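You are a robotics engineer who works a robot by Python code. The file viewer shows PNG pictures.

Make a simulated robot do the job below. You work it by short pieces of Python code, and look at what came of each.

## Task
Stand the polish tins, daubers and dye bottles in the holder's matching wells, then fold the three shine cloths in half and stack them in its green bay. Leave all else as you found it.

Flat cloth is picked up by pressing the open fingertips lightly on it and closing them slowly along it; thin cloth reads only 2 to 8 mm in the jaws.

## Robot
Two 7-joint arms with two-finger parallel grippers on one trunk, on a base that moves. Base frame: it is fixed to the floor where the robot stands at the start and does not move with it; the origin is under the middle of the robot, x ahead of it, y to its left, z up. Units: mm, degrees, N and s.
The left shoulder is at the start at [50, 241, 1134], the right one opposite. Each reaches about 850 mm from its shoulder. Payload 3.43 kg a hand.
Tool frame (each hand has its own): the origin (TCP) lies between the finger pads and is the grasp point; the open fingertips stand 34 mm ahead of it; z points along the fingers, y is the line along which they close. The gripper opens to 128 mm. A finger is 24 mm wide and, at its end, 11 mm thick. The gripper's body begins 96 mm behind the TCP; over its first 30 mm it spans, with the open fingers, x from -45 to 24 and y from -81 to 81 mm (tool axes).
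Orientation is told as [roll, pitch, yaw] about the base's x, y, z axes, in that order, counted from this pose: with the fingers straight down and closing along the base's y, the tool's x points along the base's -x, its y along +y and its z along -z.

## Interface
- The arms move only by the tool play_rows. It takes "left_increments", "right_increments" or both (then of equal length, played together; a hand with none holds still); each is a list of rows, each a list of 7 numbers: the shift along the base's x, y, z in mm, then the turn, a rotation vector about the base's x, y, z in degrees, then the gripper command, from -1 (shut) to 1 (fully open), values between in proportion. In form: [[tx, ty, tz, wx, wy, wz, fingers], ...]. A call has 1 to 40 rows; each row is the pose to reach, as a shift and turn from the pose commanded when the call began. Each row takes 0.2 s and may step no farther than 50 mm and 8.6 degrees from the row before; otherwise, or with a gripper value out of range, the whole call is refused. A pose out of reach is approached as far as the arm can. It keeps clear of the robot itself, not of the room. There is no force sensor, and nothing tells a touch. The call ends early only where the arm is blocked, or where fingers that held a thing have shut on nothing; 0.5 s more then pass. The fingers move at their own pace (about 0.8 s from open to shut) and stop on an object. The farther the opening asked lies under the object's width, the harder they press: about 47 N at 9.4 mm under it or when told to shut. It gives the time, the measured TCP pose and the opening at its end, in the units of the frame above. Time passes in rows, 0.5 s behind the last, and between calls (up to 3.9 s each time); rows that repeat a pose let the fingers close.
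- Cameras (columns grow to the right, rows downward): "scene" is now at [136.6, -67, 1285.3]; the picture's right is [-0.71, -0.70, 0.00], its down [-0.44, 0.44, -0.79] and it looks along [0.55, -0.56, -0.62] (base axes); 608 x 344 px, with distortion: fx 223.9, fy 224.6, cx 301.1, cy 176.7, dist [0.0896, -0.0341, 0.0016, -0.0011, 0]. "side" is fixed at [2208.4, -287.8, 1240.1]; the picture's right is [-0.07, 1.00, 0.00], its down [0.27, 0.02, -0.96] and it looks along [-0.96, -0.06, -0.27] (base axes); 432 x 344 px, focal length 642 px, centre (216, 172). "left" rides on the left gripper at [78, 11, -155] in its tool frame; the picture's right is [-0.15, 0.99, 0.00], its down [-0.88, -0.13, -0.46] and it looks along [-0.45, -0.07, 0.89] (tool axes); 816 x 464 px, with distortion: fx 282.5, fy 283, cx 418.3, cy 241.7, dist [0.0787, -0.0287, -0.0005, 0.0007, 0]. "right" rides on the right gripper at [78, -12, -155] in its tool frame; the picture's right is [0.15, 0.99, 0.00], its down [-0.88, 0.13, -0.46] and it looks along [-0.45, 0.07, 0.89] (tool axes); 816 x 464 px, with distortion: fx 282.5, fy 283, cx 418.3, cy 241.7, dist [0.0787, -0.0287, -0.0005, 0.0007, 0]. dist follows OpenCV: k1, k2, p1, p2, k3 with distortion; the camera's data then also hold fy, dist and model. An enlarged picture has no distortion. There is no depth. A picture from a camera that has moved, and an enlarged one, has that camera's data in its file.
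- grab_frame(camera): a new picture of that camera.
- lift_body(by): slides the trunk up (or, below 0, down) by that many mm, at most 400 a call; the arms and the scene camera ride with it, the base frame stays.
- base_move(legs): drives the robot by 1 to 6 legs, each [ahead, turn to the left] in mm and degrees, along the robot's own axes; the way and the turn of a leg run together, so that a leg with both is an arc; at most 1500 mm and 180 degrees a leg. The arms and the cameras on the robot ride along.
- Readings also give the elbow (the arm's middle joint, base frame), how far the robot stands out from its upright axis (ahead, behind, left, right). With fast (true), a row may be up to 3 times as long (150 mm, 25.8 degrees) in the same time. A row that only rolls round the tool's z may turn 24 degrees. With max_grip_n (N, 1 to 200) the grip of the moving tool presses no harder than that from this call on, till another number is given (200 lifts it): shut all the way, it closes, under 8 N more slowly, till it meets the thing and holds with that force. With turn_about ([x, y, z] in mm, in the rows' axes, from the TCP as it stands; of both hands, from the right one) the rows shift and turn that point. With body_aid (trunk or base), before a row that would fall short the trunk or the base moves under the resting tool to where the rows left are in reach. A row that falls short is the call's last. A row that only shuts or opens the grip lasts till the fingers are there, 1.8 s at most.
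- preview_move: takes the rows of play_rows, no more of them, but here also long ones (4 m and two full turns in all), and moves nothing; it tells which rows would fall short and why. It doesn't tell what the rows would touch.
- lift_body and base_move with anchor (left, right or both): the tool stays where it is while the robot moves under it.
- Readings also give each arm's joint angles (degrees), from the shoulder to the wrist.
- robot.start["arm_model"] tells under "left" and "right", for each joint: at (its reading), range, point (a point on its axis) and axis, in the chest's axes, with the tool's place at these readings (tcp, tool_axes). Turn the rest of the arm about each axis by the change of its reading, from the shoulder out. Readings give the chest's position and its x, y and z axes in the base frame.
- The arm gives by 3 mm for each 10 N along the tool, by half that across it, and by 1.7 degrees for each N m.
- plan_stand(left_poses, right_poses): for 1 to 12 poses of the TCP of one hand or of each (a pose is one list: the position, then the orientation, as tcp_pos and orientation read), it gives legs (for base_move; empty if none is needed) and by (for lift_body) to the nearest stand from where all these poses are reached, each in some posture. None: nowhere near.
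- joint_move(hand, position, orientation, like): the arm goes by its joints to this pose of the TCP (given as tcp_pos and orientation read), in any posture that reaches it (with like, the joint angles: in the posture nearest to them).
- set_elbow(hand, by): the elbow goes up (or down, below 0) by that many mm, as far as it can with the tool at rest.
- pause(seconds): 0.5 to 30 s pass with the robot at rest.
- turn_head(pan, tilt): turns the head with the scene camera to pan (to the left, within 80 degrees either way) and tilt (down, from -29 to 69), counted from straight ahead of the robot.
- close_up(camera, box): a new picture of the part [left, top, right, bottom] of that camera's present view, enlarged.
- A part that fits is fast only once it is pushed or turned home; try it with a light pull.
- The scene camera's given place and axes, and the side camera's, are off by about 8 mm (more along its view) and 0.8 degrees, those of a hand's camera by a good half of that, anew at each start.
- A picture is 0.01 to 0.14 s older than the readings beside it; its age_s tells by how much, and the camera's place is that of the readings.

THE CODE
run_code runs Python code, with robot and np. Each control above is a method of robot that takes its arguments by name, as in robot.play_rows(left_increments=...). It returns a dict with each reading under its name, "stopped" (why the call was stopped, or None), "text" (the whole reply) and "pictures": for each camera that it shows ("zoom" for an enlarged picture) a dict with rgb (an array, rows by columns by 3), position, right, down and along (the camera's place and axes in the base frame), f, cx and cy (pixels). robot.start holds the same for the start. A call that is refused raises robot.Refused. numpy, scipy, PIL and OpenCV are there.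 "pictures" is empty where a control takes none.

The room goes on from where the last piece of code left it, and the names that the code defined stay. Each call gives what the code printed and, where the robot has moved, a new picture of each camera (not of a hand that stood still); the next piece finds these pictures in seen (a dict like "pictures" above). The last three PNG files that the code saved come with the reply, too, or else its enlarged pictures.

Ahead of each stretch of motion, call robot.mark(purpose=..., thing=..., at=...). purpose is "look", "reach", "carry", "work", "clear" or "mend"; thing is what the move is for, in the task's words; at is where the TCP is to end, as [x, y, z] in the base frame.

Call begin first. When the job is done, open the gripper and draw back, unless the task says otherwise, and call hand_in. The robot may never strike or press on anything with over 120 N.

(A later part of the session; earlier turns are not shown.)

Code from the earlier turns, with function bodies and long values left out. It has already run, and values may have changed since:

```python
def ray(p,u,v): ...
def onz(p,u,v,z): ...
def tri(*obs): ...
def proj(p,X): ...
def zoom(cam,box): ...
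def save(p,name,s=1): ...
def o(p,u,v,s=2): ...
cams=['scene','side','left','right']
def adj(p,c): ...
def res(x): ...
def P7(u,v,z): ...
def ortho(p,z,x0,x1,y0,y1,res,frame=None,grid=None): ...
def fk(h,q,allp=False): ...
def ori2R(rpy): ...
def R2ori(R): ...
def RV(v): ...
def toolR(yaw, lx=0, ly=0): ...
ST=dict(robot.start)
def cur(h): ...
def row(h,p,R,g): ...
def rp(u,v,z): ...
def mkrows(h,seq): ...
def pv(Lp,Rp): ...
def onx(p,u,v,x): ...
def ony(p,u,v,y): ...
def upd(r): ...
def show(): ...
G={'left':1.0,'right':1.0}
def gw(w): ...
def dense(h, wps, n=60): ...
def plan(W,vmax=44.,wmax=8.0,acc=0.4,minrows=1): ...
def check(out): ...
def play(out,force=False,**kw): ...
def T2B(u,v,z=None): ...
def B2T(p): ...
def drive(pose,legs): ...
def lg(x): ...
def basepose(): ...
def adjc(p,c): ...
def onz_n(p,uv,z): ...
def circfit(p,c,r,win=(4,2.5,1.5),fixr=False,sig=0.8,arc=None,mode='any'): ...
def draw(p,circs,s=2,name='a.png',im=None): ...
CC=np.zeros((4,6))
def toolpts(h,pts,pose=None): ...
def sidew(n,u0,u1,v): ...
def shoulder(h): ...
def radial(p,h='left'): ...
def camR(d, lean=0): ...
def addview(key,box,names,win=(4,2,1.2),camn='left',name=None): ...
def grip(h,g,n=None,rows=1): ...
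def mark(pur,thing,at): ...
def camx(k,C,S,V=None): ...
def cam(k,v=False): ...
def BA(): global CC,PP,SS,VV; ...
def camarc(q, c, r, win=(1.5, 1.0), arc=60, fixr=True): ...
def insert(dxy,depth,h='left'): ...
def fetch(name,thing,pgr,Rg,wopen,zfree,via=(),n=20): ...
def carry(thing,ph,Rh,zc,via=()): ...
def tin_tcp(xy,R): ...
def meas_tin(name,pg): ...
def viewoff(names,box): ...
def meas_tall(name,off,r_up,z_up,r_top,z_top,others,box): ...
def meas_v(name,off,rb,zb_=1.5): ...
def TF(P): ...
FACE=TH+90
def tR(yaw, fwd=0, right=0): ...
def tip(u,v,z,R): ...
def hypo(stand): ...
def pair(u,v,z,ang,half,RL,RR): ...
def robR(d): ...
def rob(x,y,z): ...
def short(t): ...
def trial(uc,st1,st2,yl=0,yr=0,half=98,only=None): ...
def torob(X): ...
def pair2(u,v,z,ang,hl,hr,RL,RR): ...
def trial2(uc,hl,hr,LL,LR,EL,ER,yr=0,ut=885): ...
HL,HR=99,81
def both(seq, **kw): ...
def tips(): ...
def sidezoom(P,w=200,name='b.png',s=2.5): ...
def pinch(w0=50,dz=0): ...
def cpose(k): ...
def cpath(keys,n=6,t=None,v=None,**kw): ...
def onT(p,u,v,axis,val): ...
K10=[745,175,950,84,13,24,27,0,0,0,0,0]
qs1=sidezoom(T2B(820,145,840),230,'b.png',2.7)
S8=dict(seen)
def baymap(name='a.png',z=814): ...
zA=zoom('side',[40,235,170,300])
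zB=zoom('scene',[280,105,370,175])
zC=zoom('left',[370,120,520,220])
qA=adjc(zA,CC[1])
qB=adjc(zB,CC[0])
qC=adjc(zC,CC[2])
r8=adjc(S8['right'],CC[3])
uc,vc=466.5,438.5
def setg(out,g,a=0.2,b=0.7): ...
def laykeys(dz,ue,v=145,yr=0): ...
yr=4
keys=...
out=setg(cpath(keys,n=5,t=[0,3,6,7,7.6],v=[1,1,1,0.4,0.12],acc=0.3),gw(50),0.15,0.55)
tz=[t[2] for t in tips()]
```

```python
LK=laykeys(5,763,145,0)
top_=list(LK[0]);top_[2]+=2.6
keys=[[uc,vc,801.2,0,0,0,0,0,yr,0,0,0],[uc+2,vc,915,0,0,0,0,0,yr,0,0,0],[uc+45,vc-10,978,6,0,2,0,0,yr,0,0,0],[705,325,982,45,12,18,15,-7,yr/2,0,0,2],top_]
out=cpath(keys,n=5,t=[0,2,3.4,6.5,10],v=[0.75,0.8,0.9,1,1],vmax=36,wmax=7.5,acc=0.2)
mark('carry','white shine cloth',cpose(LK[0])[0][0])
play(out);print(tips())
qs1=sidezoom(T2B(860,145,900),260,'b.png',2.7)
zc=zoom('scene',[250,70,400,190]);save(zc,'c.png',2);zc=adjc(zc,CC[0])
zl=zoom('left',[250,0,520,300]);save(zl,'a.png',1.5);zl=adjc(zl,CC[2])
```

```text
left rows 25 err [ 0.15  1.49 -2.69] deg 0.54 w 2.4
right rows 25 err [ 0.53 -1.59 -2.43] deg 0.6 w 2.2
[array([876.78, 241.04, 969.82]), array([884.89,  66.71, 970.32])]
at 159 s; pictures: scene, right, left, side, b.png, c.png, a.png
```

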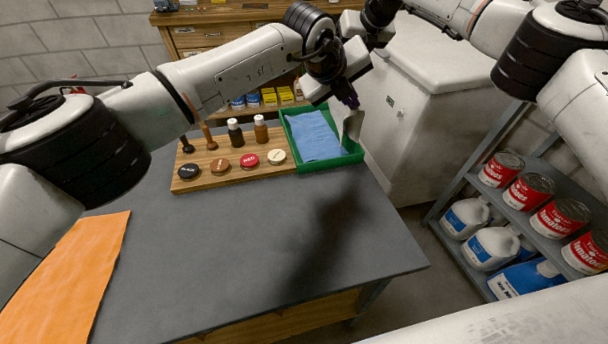

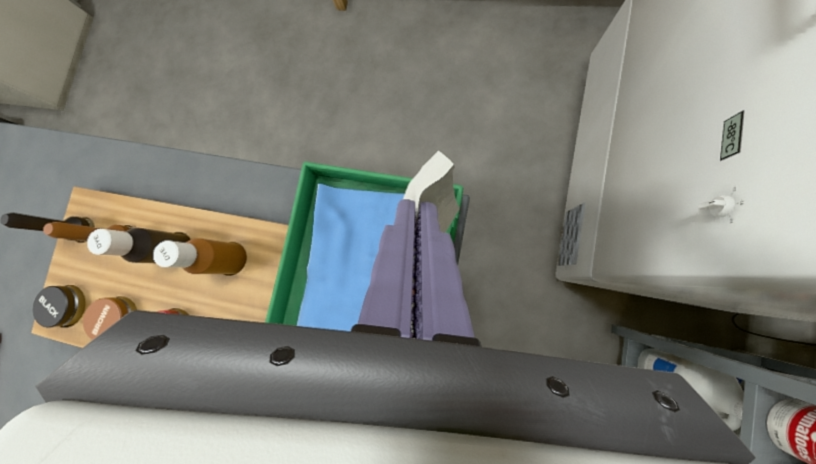

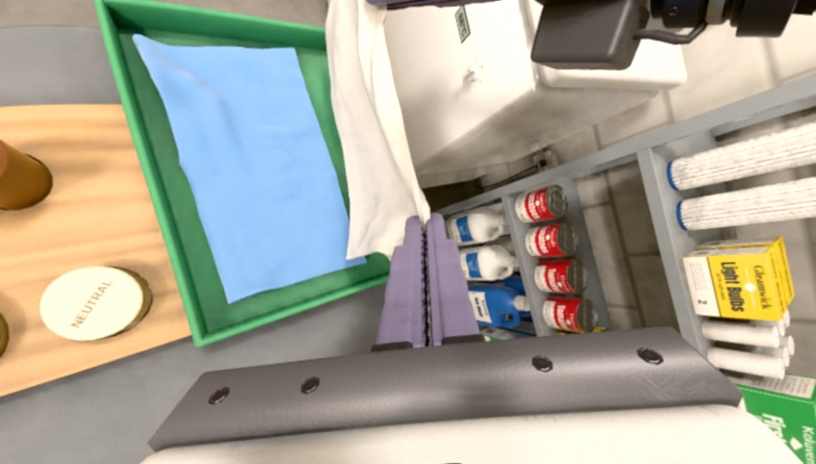

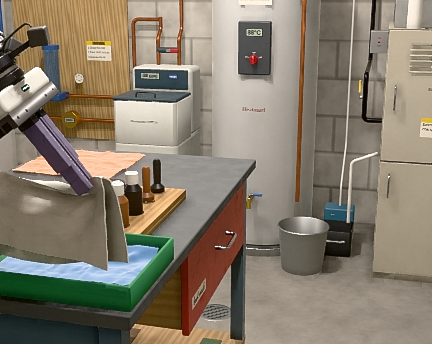

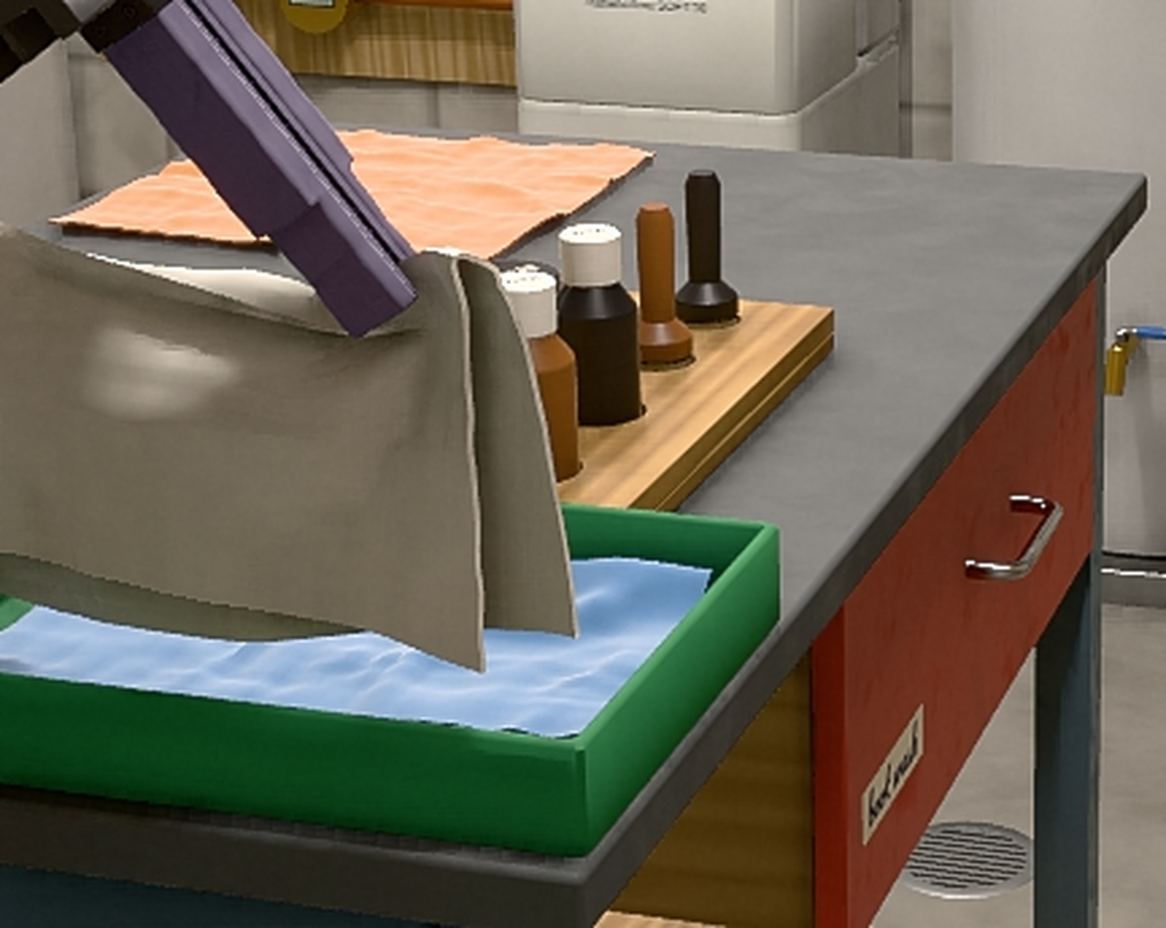

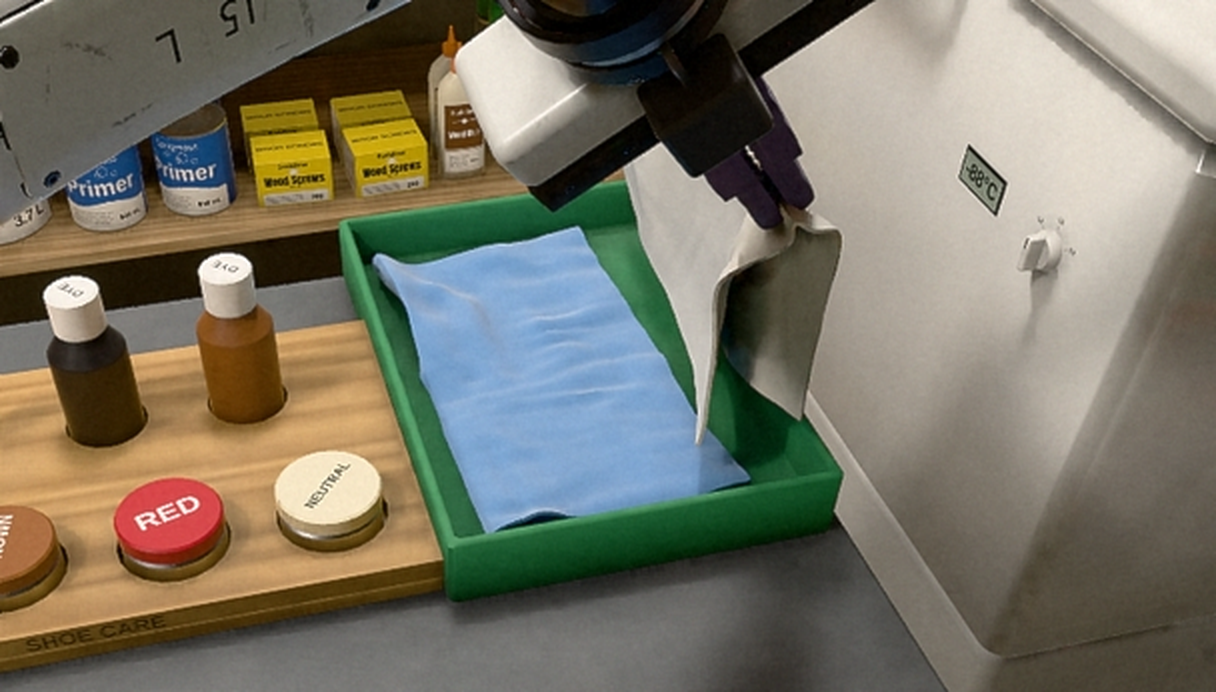

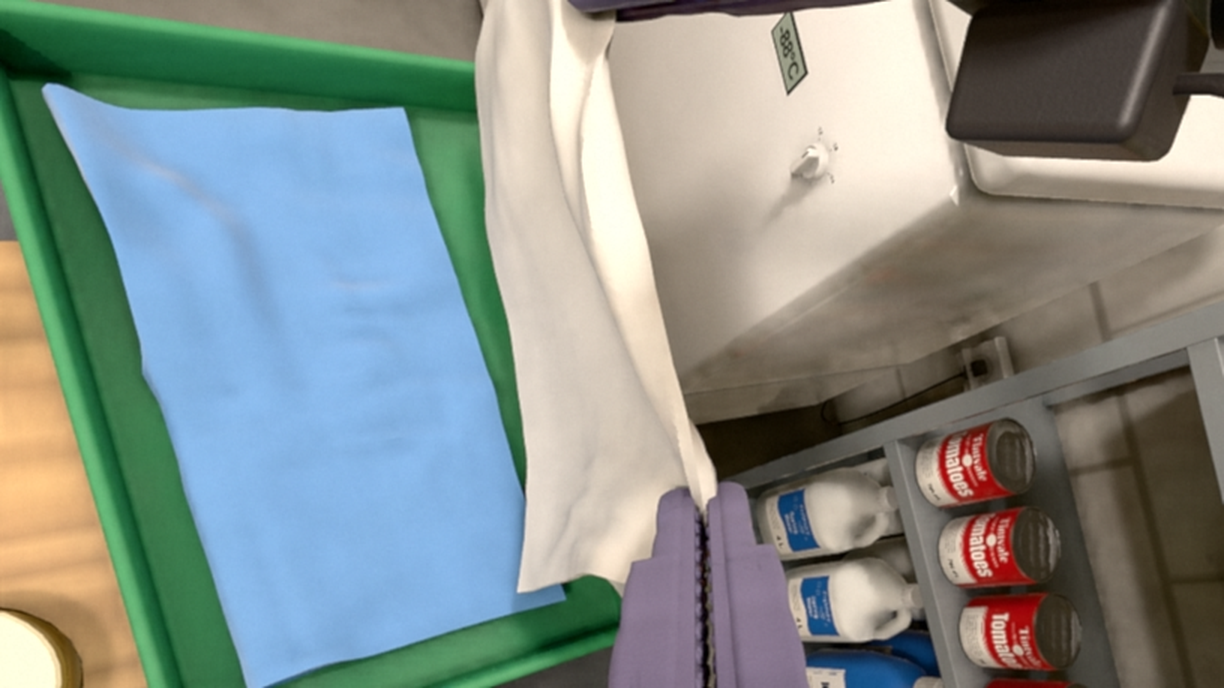

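```python
X,e=tri(o(zc,698,445,2),o(zl,517,592,1.5));print('near-left',B2T(X),e)
for z in(850,860):print('near-right',onT(*o(zc,800,419,2),2,z))
for n,uv,uu in(('far+',(484,671),897),('far-',(579,637),865),('mid-',(230,640),878),('mid+',(230,608),890),('l-',(0,594),875),('l+',(0,553),890)):print(n,onT(*o(qs1,*uv,2.7),0,uu))
save(zoom('right',[330,130,520,300]),'b.png',1.5)
```

```text
near-left [851.33 249.55 835.93] [0.8, 0.8]
near-right [898.09 258.89 850.  ]
near-right [891.53 269.69 860.  ]
far+ [897.    38.26 852.99]
far- [865.    18.64 853.38]
mid- [878.   139.89 844.32]
mid+ [890.   131.91 861.8 ]
l- [875.   229.07 850.28]
l+ [890.   217.03 872.6 ]
at 159 s; pictures: b.png
```

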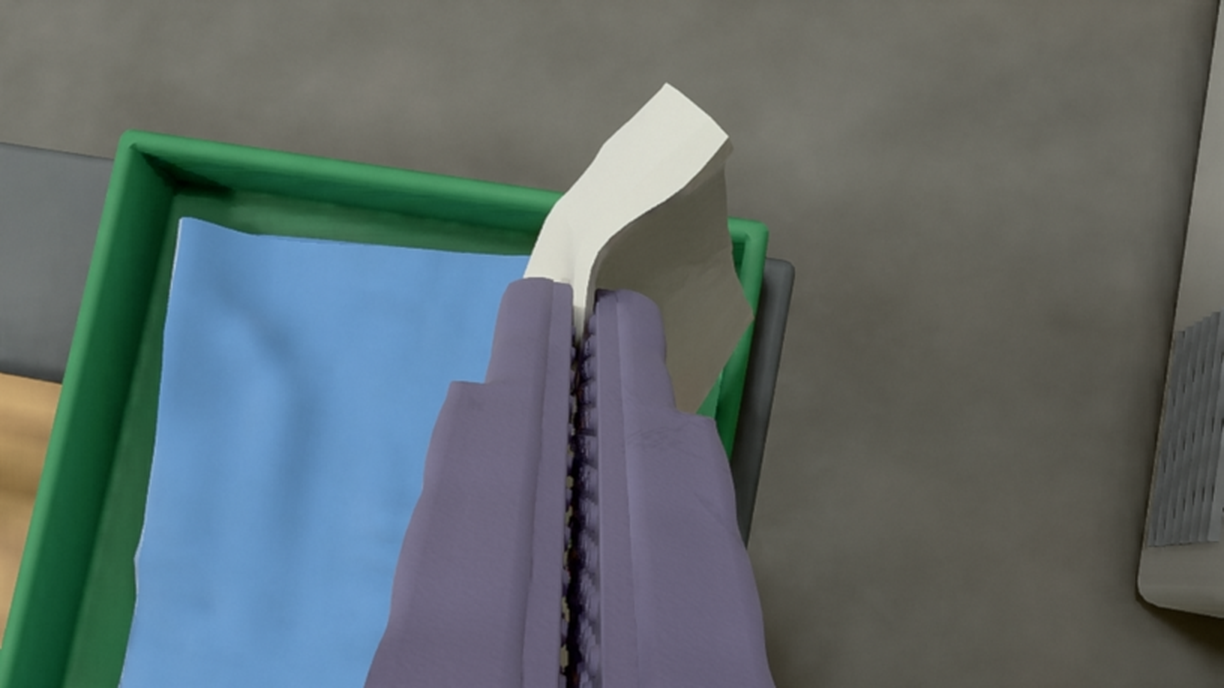

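```python
W2=[884,145,970,90,26,36,32,-12,0,-7,0,3]
W3=[884,145,951,90,25,45,32,-12,0,14,10,3]
W4=[887,145,935,90,25,47,33,-12,0,16,18,3]
W5=[880,145,924,90,24,45,33,-12,0,14,21,3]
W6=[843,145,918,90,21,38,32,-9,0,2,17,3]
W7=[801,145,875,90,18,32,32,-4,0,-2,8,2]
W8=[761,145,830,90,15,28,32,2,0,-3,-1,2]
out=cpath([W2,W3,W4,W5,W6,W7,W8],n=4,vmax=16,wmax=4,acc=0.3,t=[0,1.2,2,2.7,4.2,6.2,8.2])
mark('carry','white shine cloth',cpose(W8)[0][0])
play(out);print(tips())
qs1=sidezoom(T2B(820,145,840),230,'b.png',2.7)
save(zoom('scene',[250,80,400,190]),'c.png',2)
```

```text
left rows 18 err [-0.58  0.77  0.09] deg 0.49 w 2.4
right rows 18 err [-0.97  0.5   0.19] deg 0.28 w 2.2
[array([757.41, 242.16, 829.22]), array([759.95,  64.79, 830.12])]
at 163 s; pictures: scene, right, left, side, b.png, c.png
```

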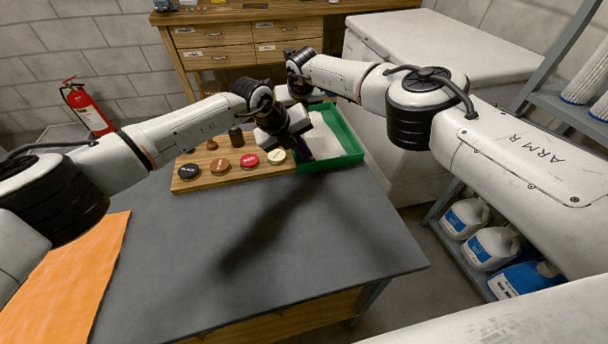

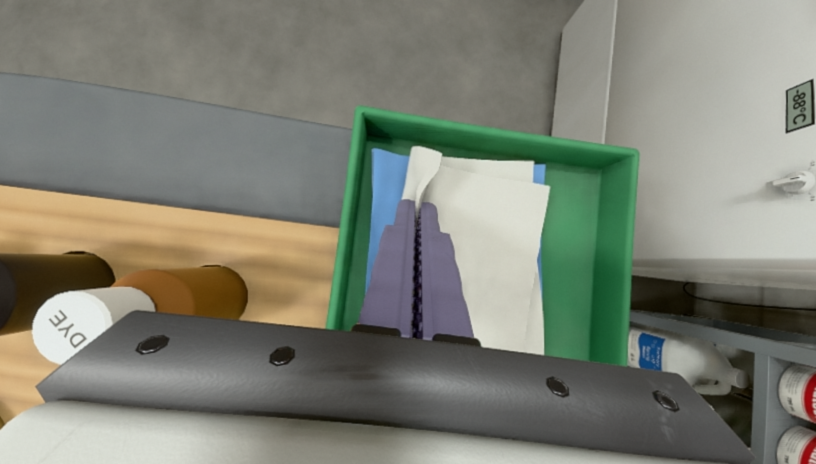

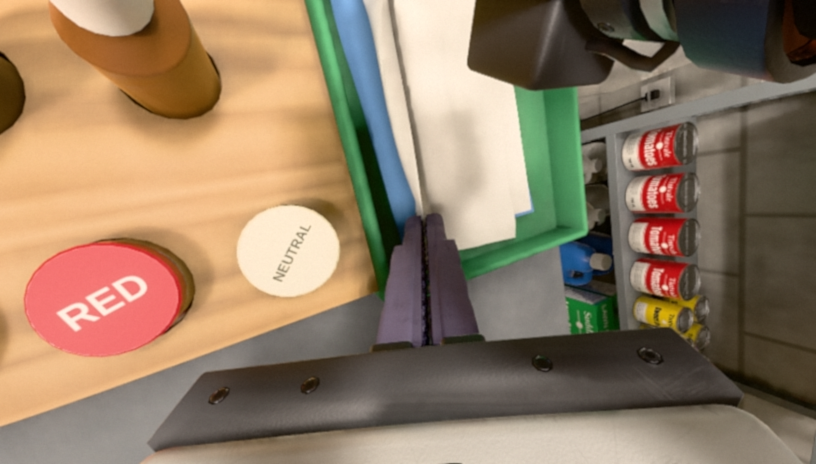

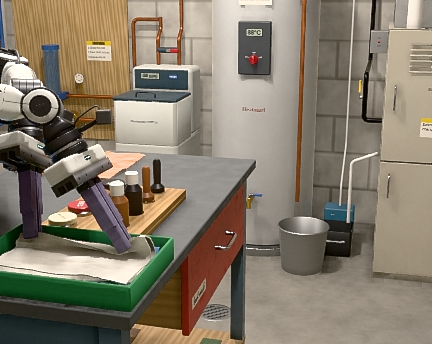

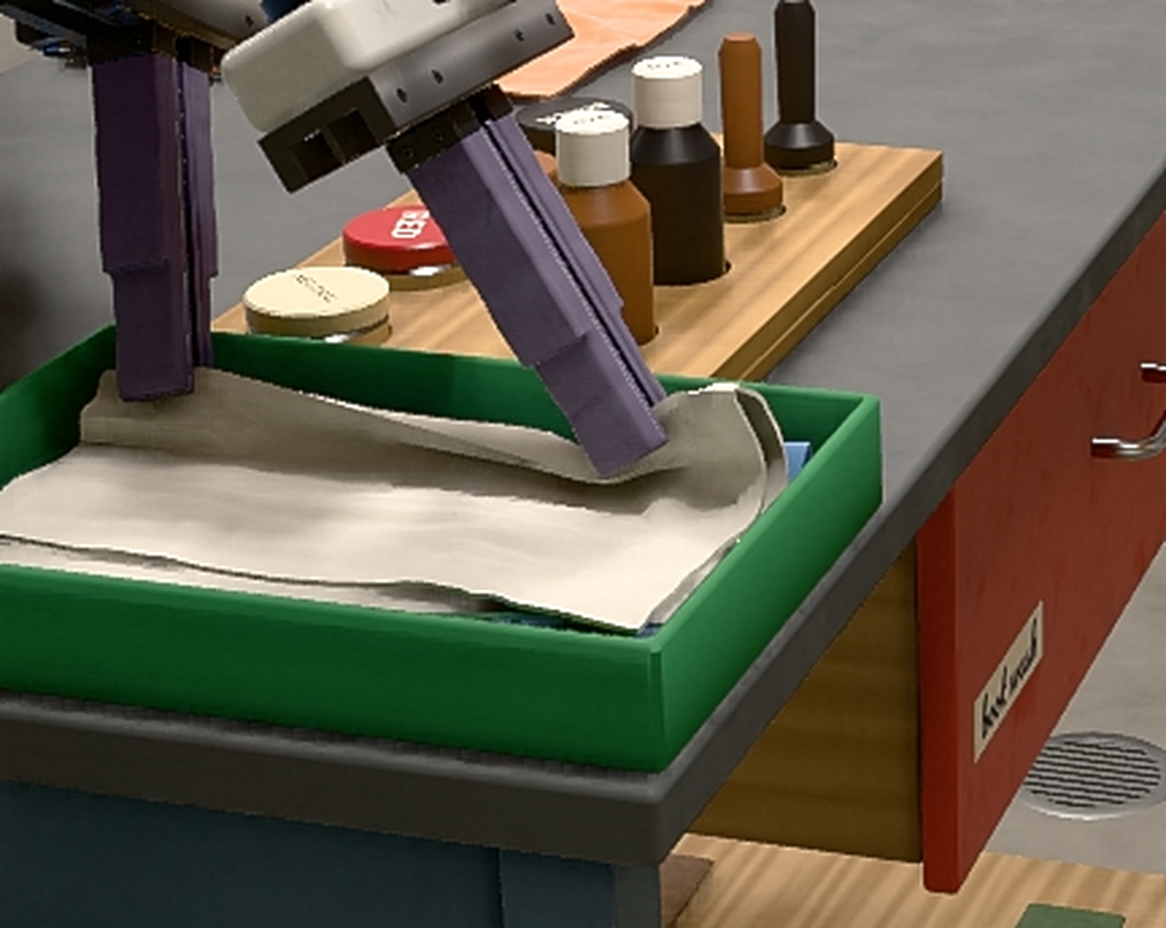

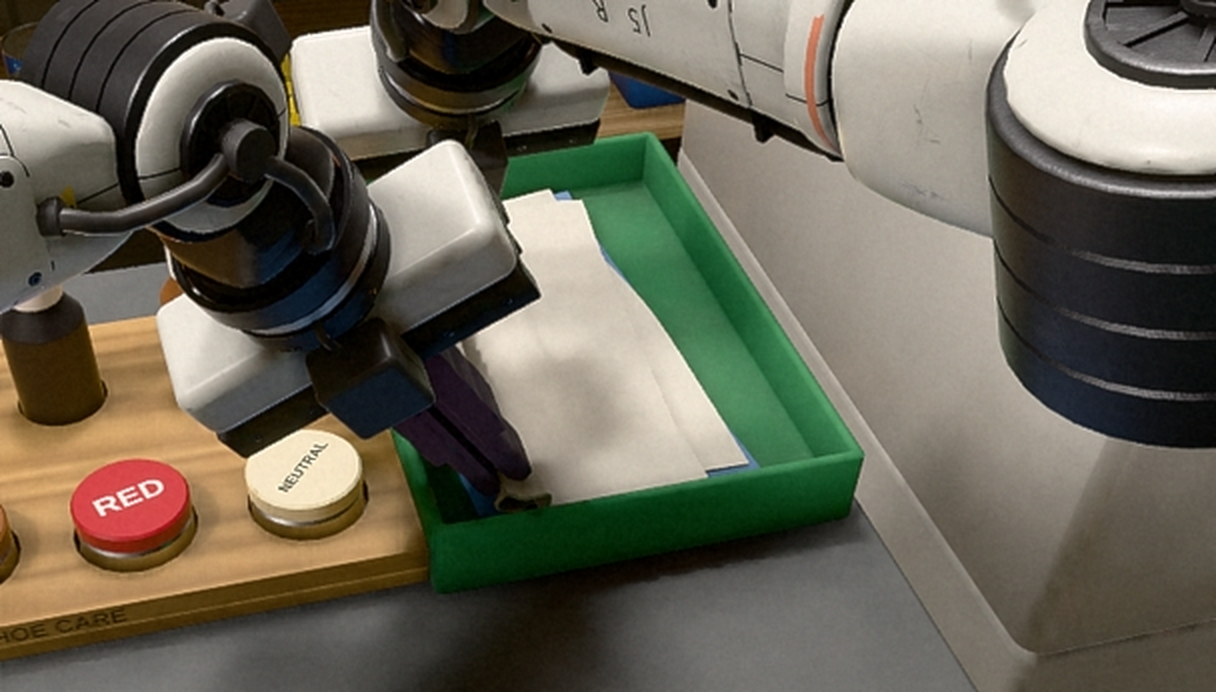

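```python
K10=[745,175,950,84,13,24,27,0,0,0,0,0]
mark('clear','white shine cloth',cpose(K10)[0][0])
grip(['left','right'],gw(20))
W9=[752,145,857,90,15,28,32,2,0,-3,0,2]
play(cpath([W8,W9,K10],n=4,vmax=30,wmax=6,acc=0.4,t=[0,1,3.5]))
qs1=sidezoom(T2B(820,145,840),230,'b.png',2.7)
def baymap(name='a.png',z=820):
    ims=[]
    for c in('left','right','scene'):
        p=robot.grab_frame(camera=c)['pictures'][c];q=adjc(p,CC[cams.index(c)]);uv=proj(q,[T2B(u,v,z) for u in(700,920) for v in(-10,295)])
        H,Wd=p['rgb'].shape[:2];l,t=np.maximum(uv.min(0),0);r,b=np.minimum(uv.max(0),[Wd,H])
        ims.append(ortho(adjc(zoom(c,[int(l),int(t),int(r),int(b)]),CC[cams.index(c)]),z,700,920,-300,10,0.45,TF,50))
    save(np.hstack(ims),name)
baymap()
```

```text
grip [20.2, 20.2]
left rows 7 err [-0.52 -0.26 -0.01] deg 0.3 w 20.2
right rows 7 err [ 0.2  -0.93  0.41] deg 0.35 w 20.2
at 166 s; pictures: scene, right, left, side, b.png, a.png
```

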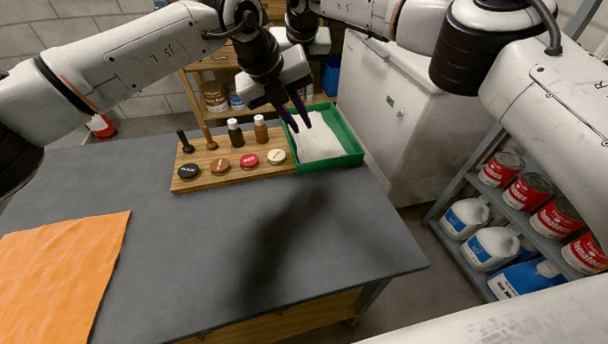

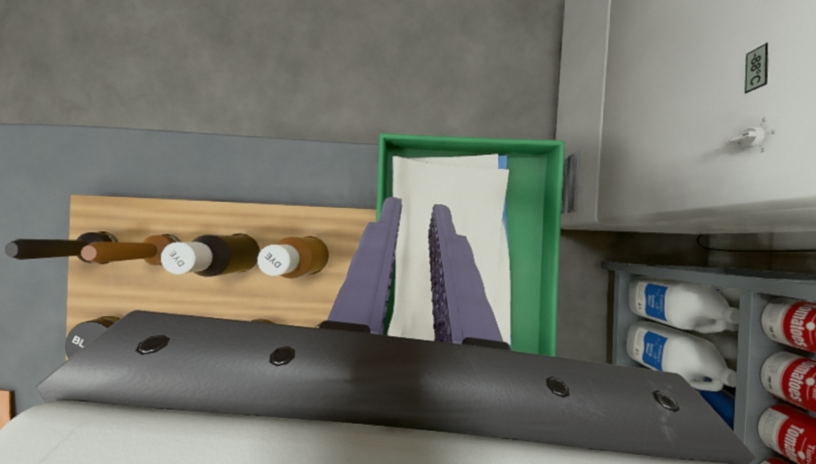

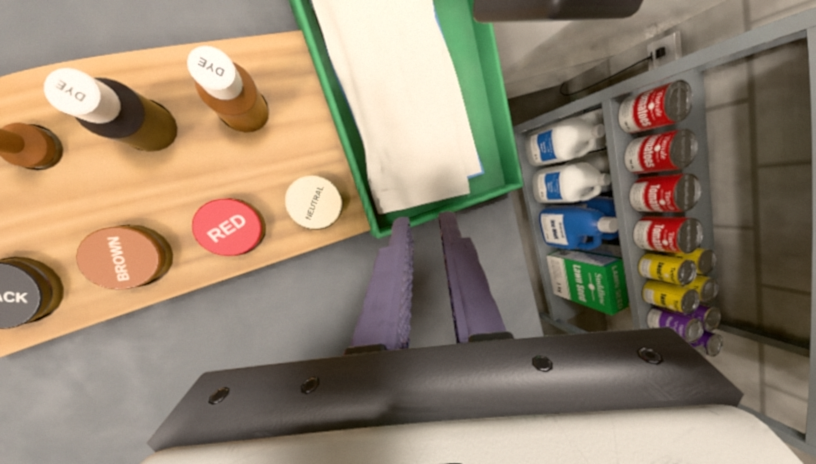

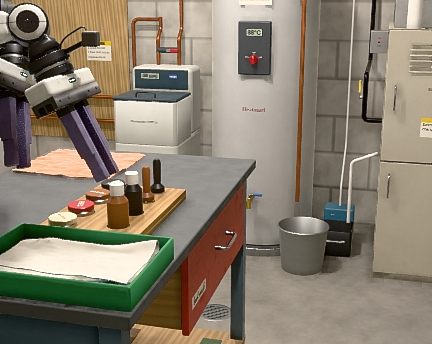

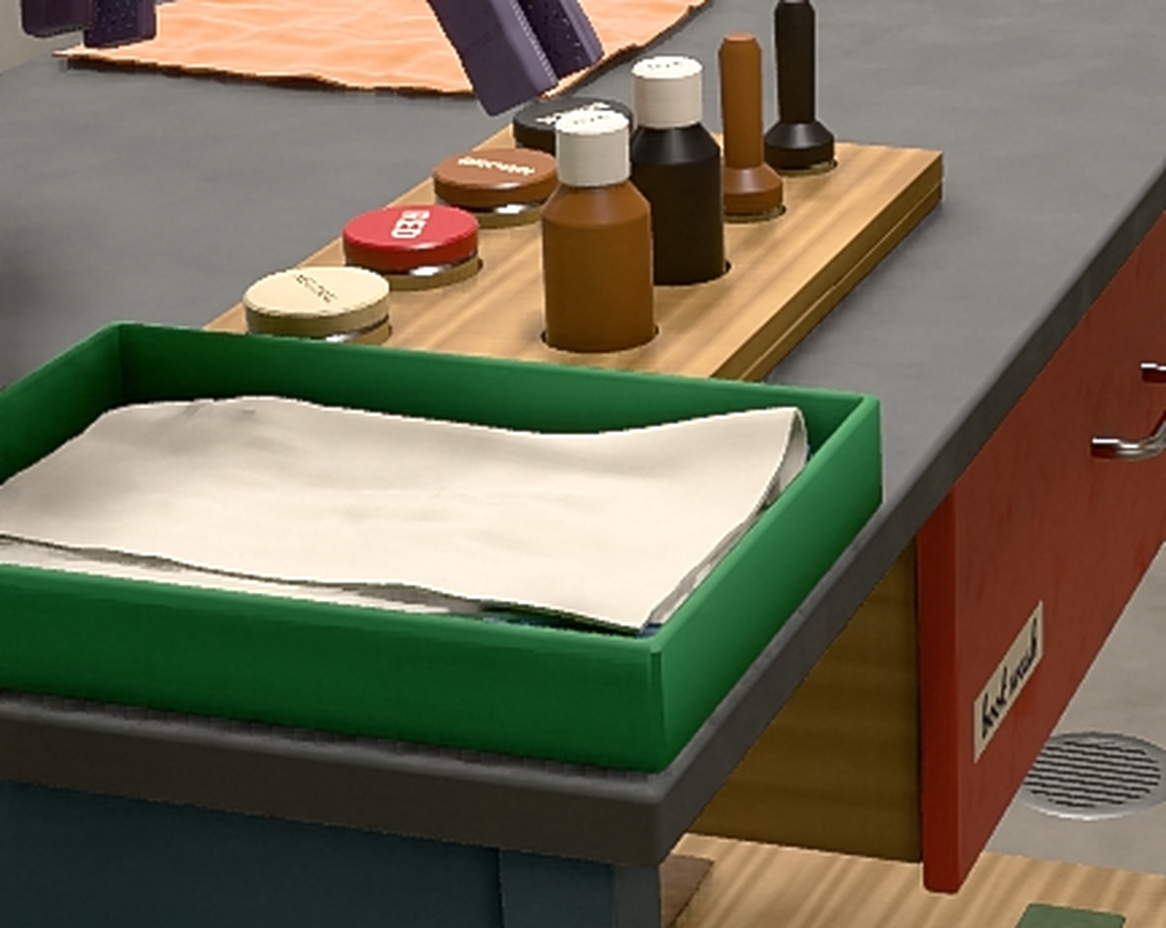

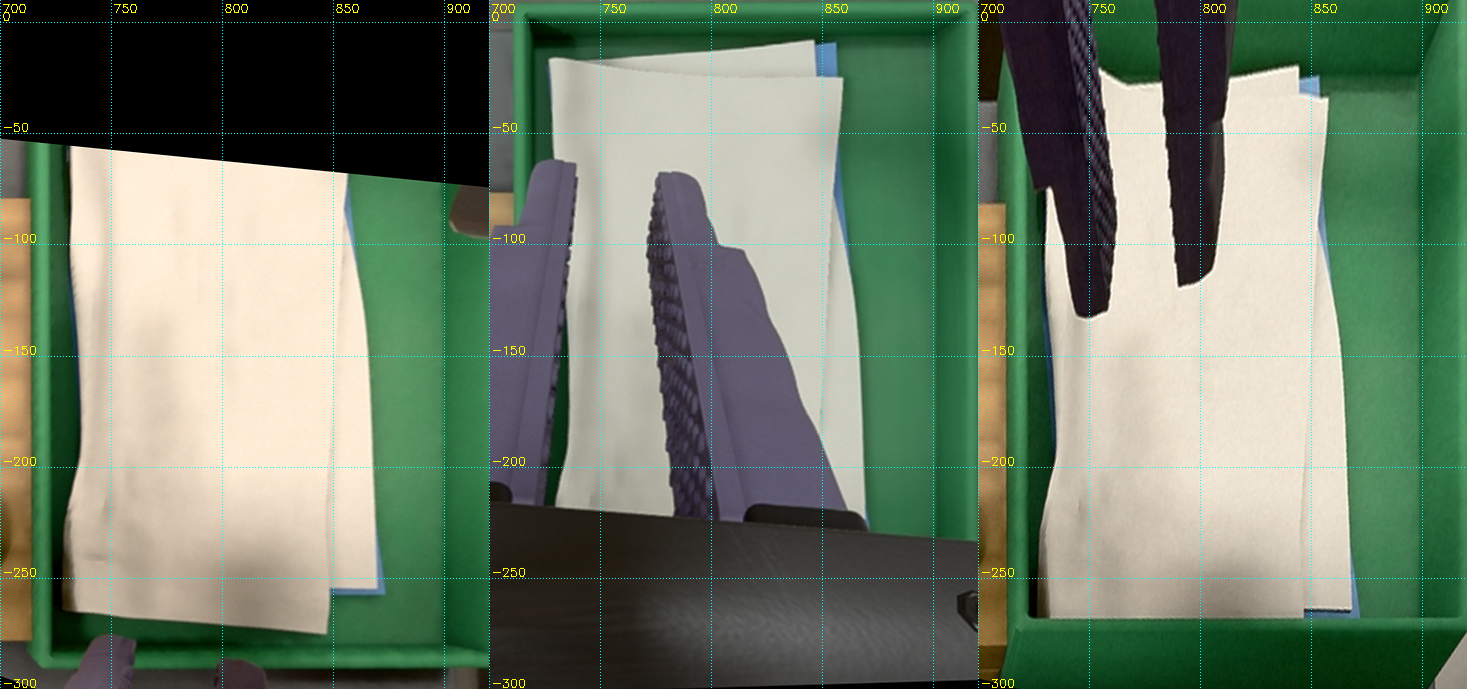

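```python
S9=dict(seen);l9=adjc(S9['left'],CC[2]);r9=adjc(S9['right'],CC[3])
zB=zoom('scene',[280,105,370,175]);save(zB,'b.png',2);qB=adjc(zB,CC[0])
zC=zoom('left',[360,120,520,225]);save(zC,'c.png',1.5);qC=adjc(zC,CC[2])
for uv,uu in(((0,536),849),((250,573),851),((430,586),854),((641,628),859),((800,408),735),((570,434),735),((260,397),735)):print(uv,onT(*o(qs1,*uv,2.7),0,uu))
bp=basepose();U0,V0=B2T(bp[:2]);print(U0,V0,bp[2]-FACE)
uc,vc=176.5,436
for th in(31,34,37):
  for yr,ln in((0,0),(10,0),(0,5),(10,5)):
    f=hypo((U0,V0,th));S=[((rob(470,200,1000),robR(-40)),(rob(470,-100,1010),robR(-40)))]
    for u,v,z in((uc,vc,880),(uc,vc,797),(uc+6,vc+4,900),(uc+35,vc+15,980)):
        a,b=pair2(u,v,z,0,HL,HR,tR(0,0,-ln),tR(yr,0,-ln));S.append((f(a),f(b)))
    print(th,yr,ln,short(pv([s[0] for s in S],[s[1] for s in S])))
```

```text
(0, 536) [849.   249.38 816.47]
(250, 573) [851.   160.43 814.91]
(430, 586) [854.    97.74 819.21]
(641, 628) [859.    26.91 816.15]
(800, 408) [735.    21.03 838.97]
(570, 434) [735.   104.   821.18]
(260, 397) [735.   220.09 822.99]
610.6601689314639 850.0631788758975 -0.023396895745463553
31 0 0 OK
31 10 0 OK
31 0 5 OK
31 10 5 OK
34 0 0 OK
34 10 0 OK
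34 0 5 OK
34 10 5 OK
37 0 0 OK
37 10 0 OK
37 0 5 OK
37 10 5 OK
at 166 s; pictures: scene, side, b.png, c.png
```

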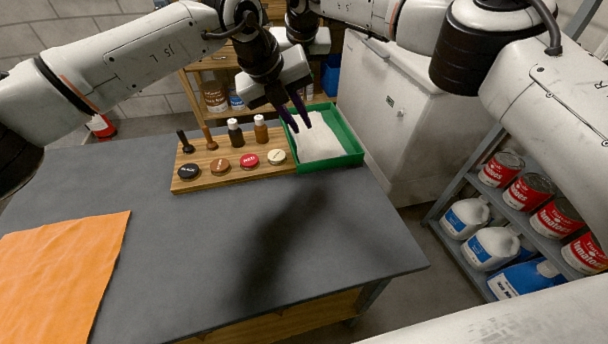

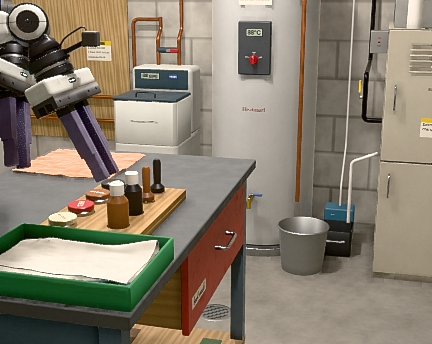

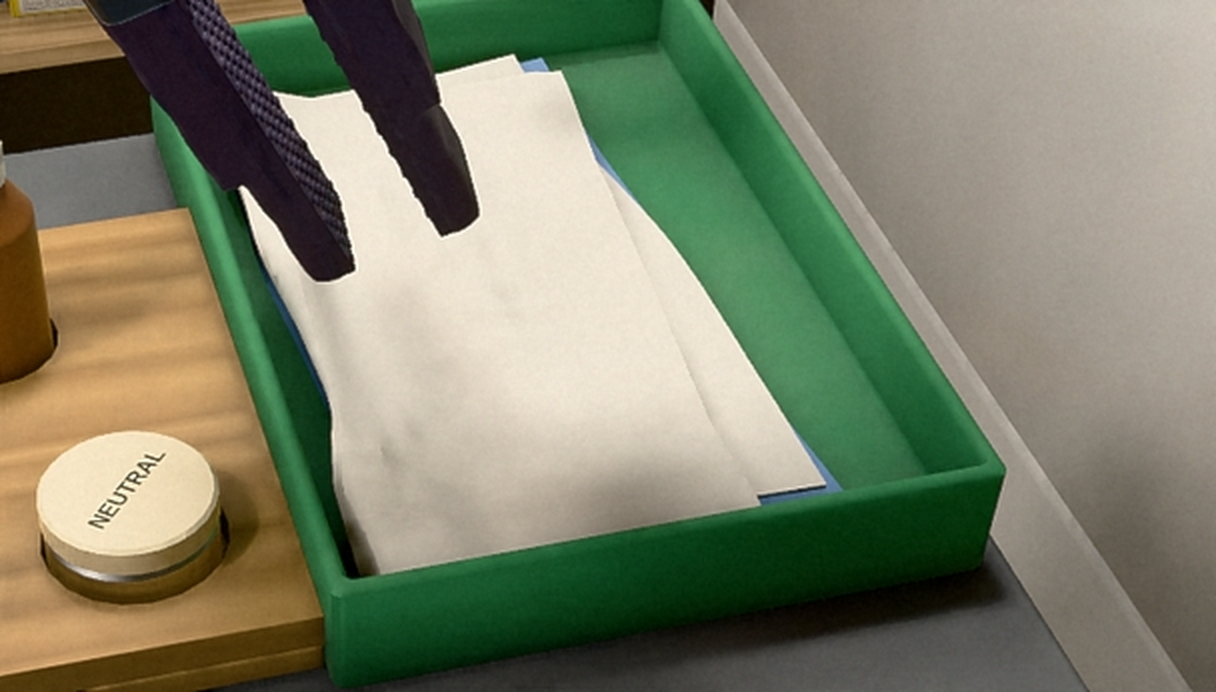

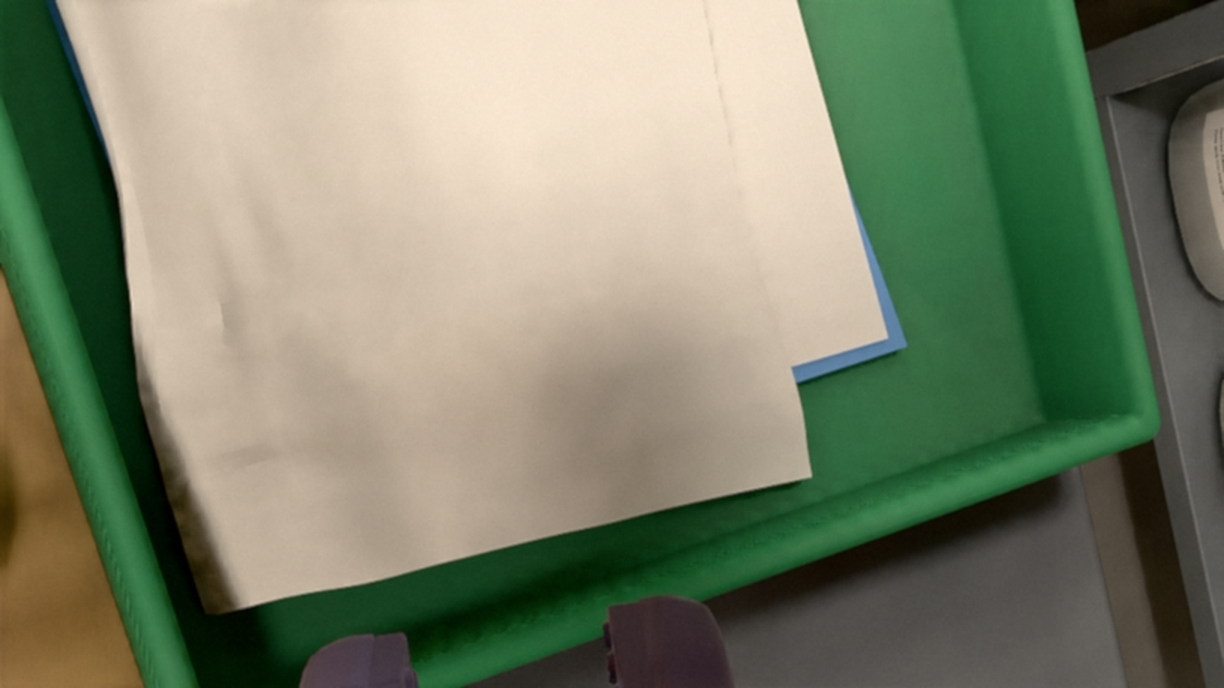

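```python
TH_O=33.;f=hypo((U0,V0,TH_O))
aO,bO=pair2(176.5,436,950,0,HL-3,HR,tR(0),tR(4));aO=f(aO);bO=f(bO)
aO=(aO[0]+rob(-25,0,0)-rob(0,0,0),aO[1])
pu,pv_=821,215
Rp=tR(90,2,0)
W={'left':[dict(p=aO[0]*0.85+0.15*cur('left')[0],R=aO[1],g=gw(50),r=30),dict(p=aO[0]),dict(),dict()],
   'right':[dict(p=tip(pu-5,pv_-8,900,Rp)[0],R=Rp,g=gw(36),r=40),dict(p=tip(pu,pv_,850,Rp)[0]),dict(p=tip(pu,pv_,824,Rp)[0],v=0.5),dict(p=tip(pu,pv_,816,Rp)[0],v=0.1)]}
out=plan(W);print(check(out))
mark('mend','white shine cloth',tip(pu,pv_,816,Rp)[0])
play(out);print(tips())
save(zoom('right',[300,90,560,300]),'a.png',1.5)
qs1=sidezoom(T2B(825,190,830),110,'b.png',2.7)
```

```text
every row is in reach
left rows 21 err [0.46 0.64 0.1 ] deg 0.18 w 49.3
right rows 21 err [ 0.09  0.53 -0.58] deg 0.22 w 36.2
[array([392.13, 238.25, 950.1 ]), array([820.99, 214.34, 815.43])]
at 170 s; pictures: scene, right, left, side, a.png, b.png
```

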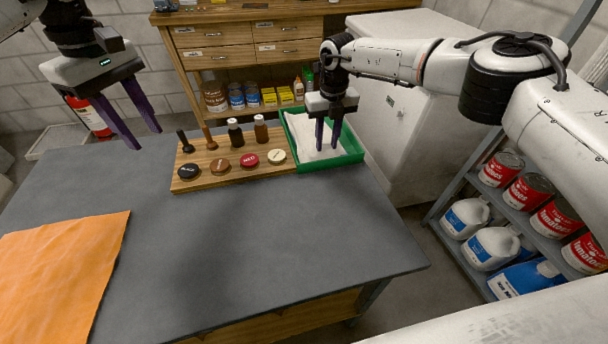

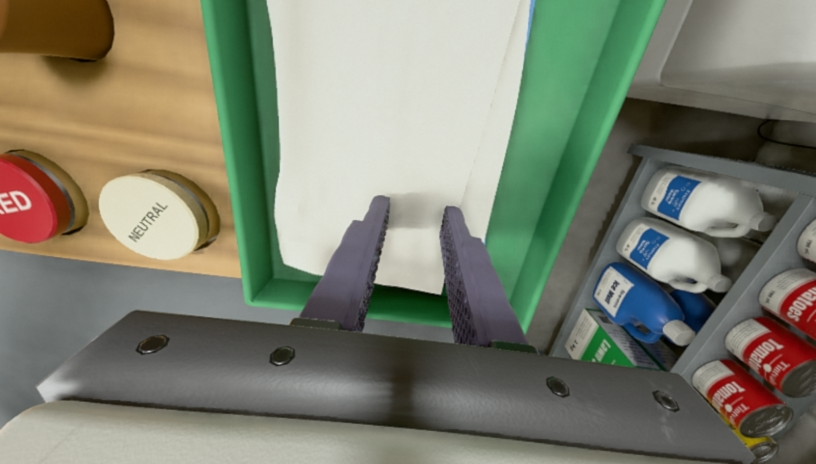

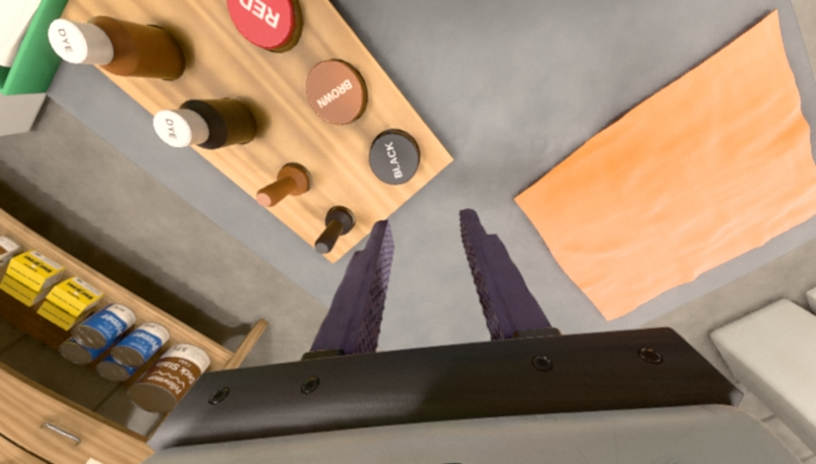

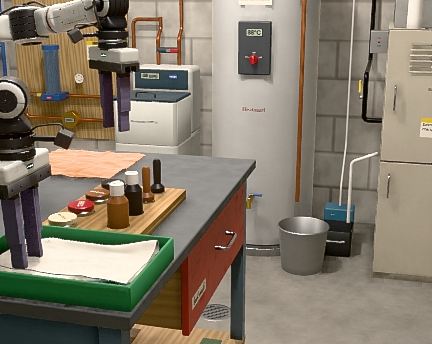

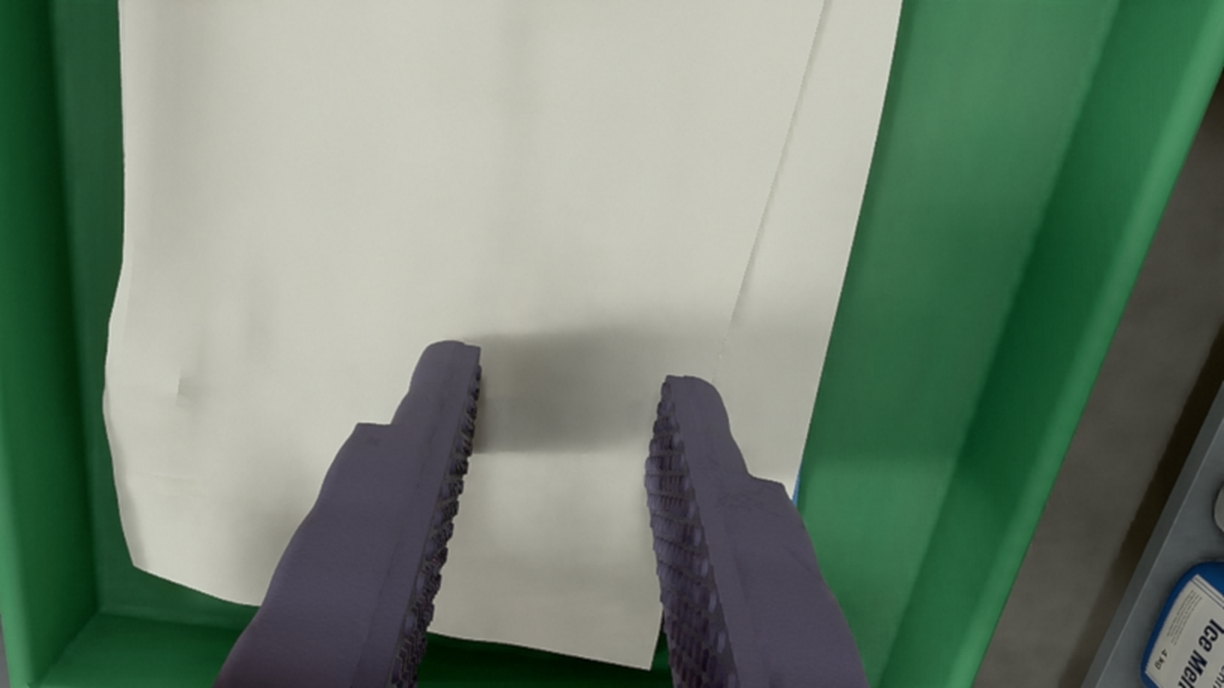

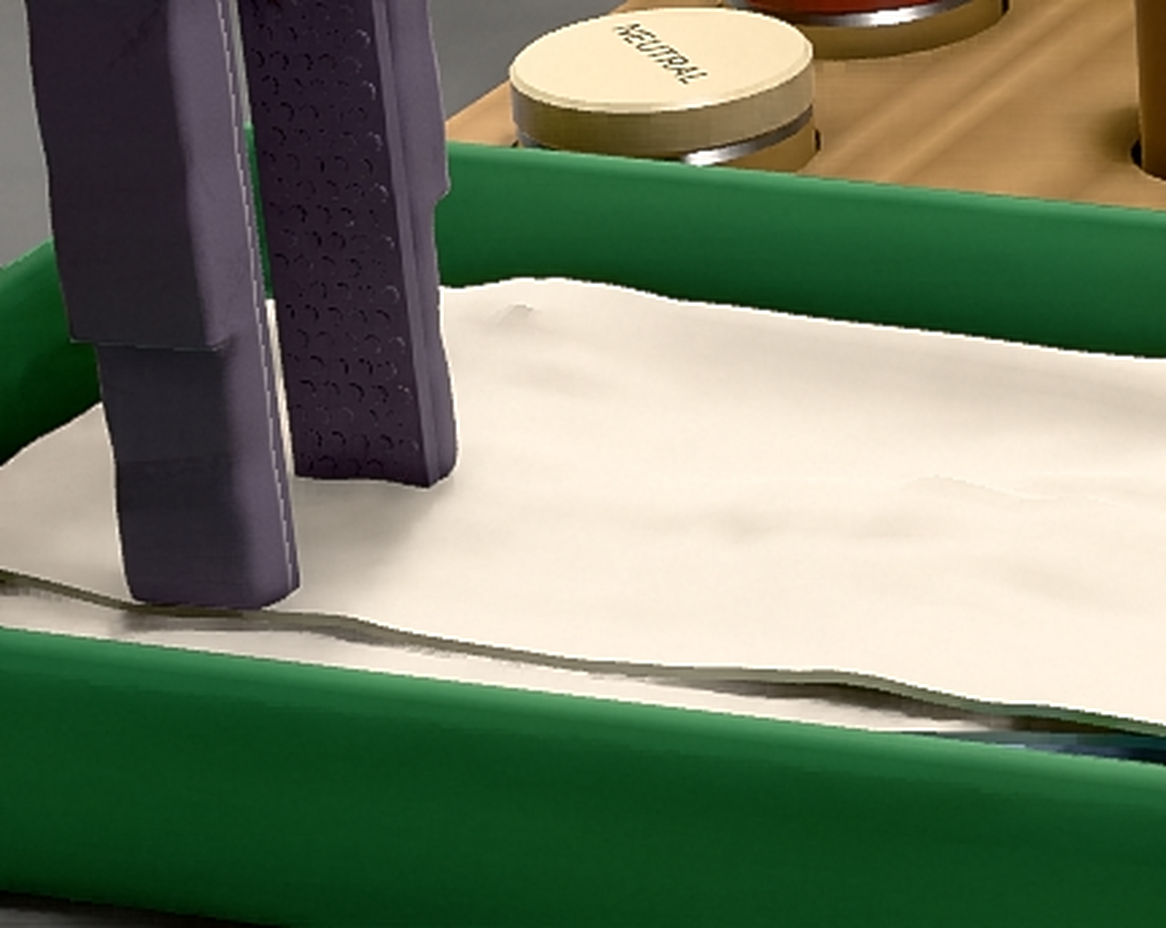

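```python
zr0=zoom('right',[300,90,560,300])
upd(robot.play_rows(right_increments=[[0,0,0,0,0,0,gw(w)] for w in(31,26,21)]));G['right']=gw(21);print(ST['right_grip_width'],tips())
save(zoom('right',[300,90,560,300]),'a.png',1.5)
qs1=sidezoom(T2B(825,190,830),110,'b.png',2.7)
save(zoom('scene',[280,105,370,175]),'c.png',2)
```

```text
21.2 [array([392.34, 238.31, 950.1 ]), array([820.99, 214.34, 815.43])]
at 172 s; pictures: scene, right, side, a.png, b.png, c.png
```

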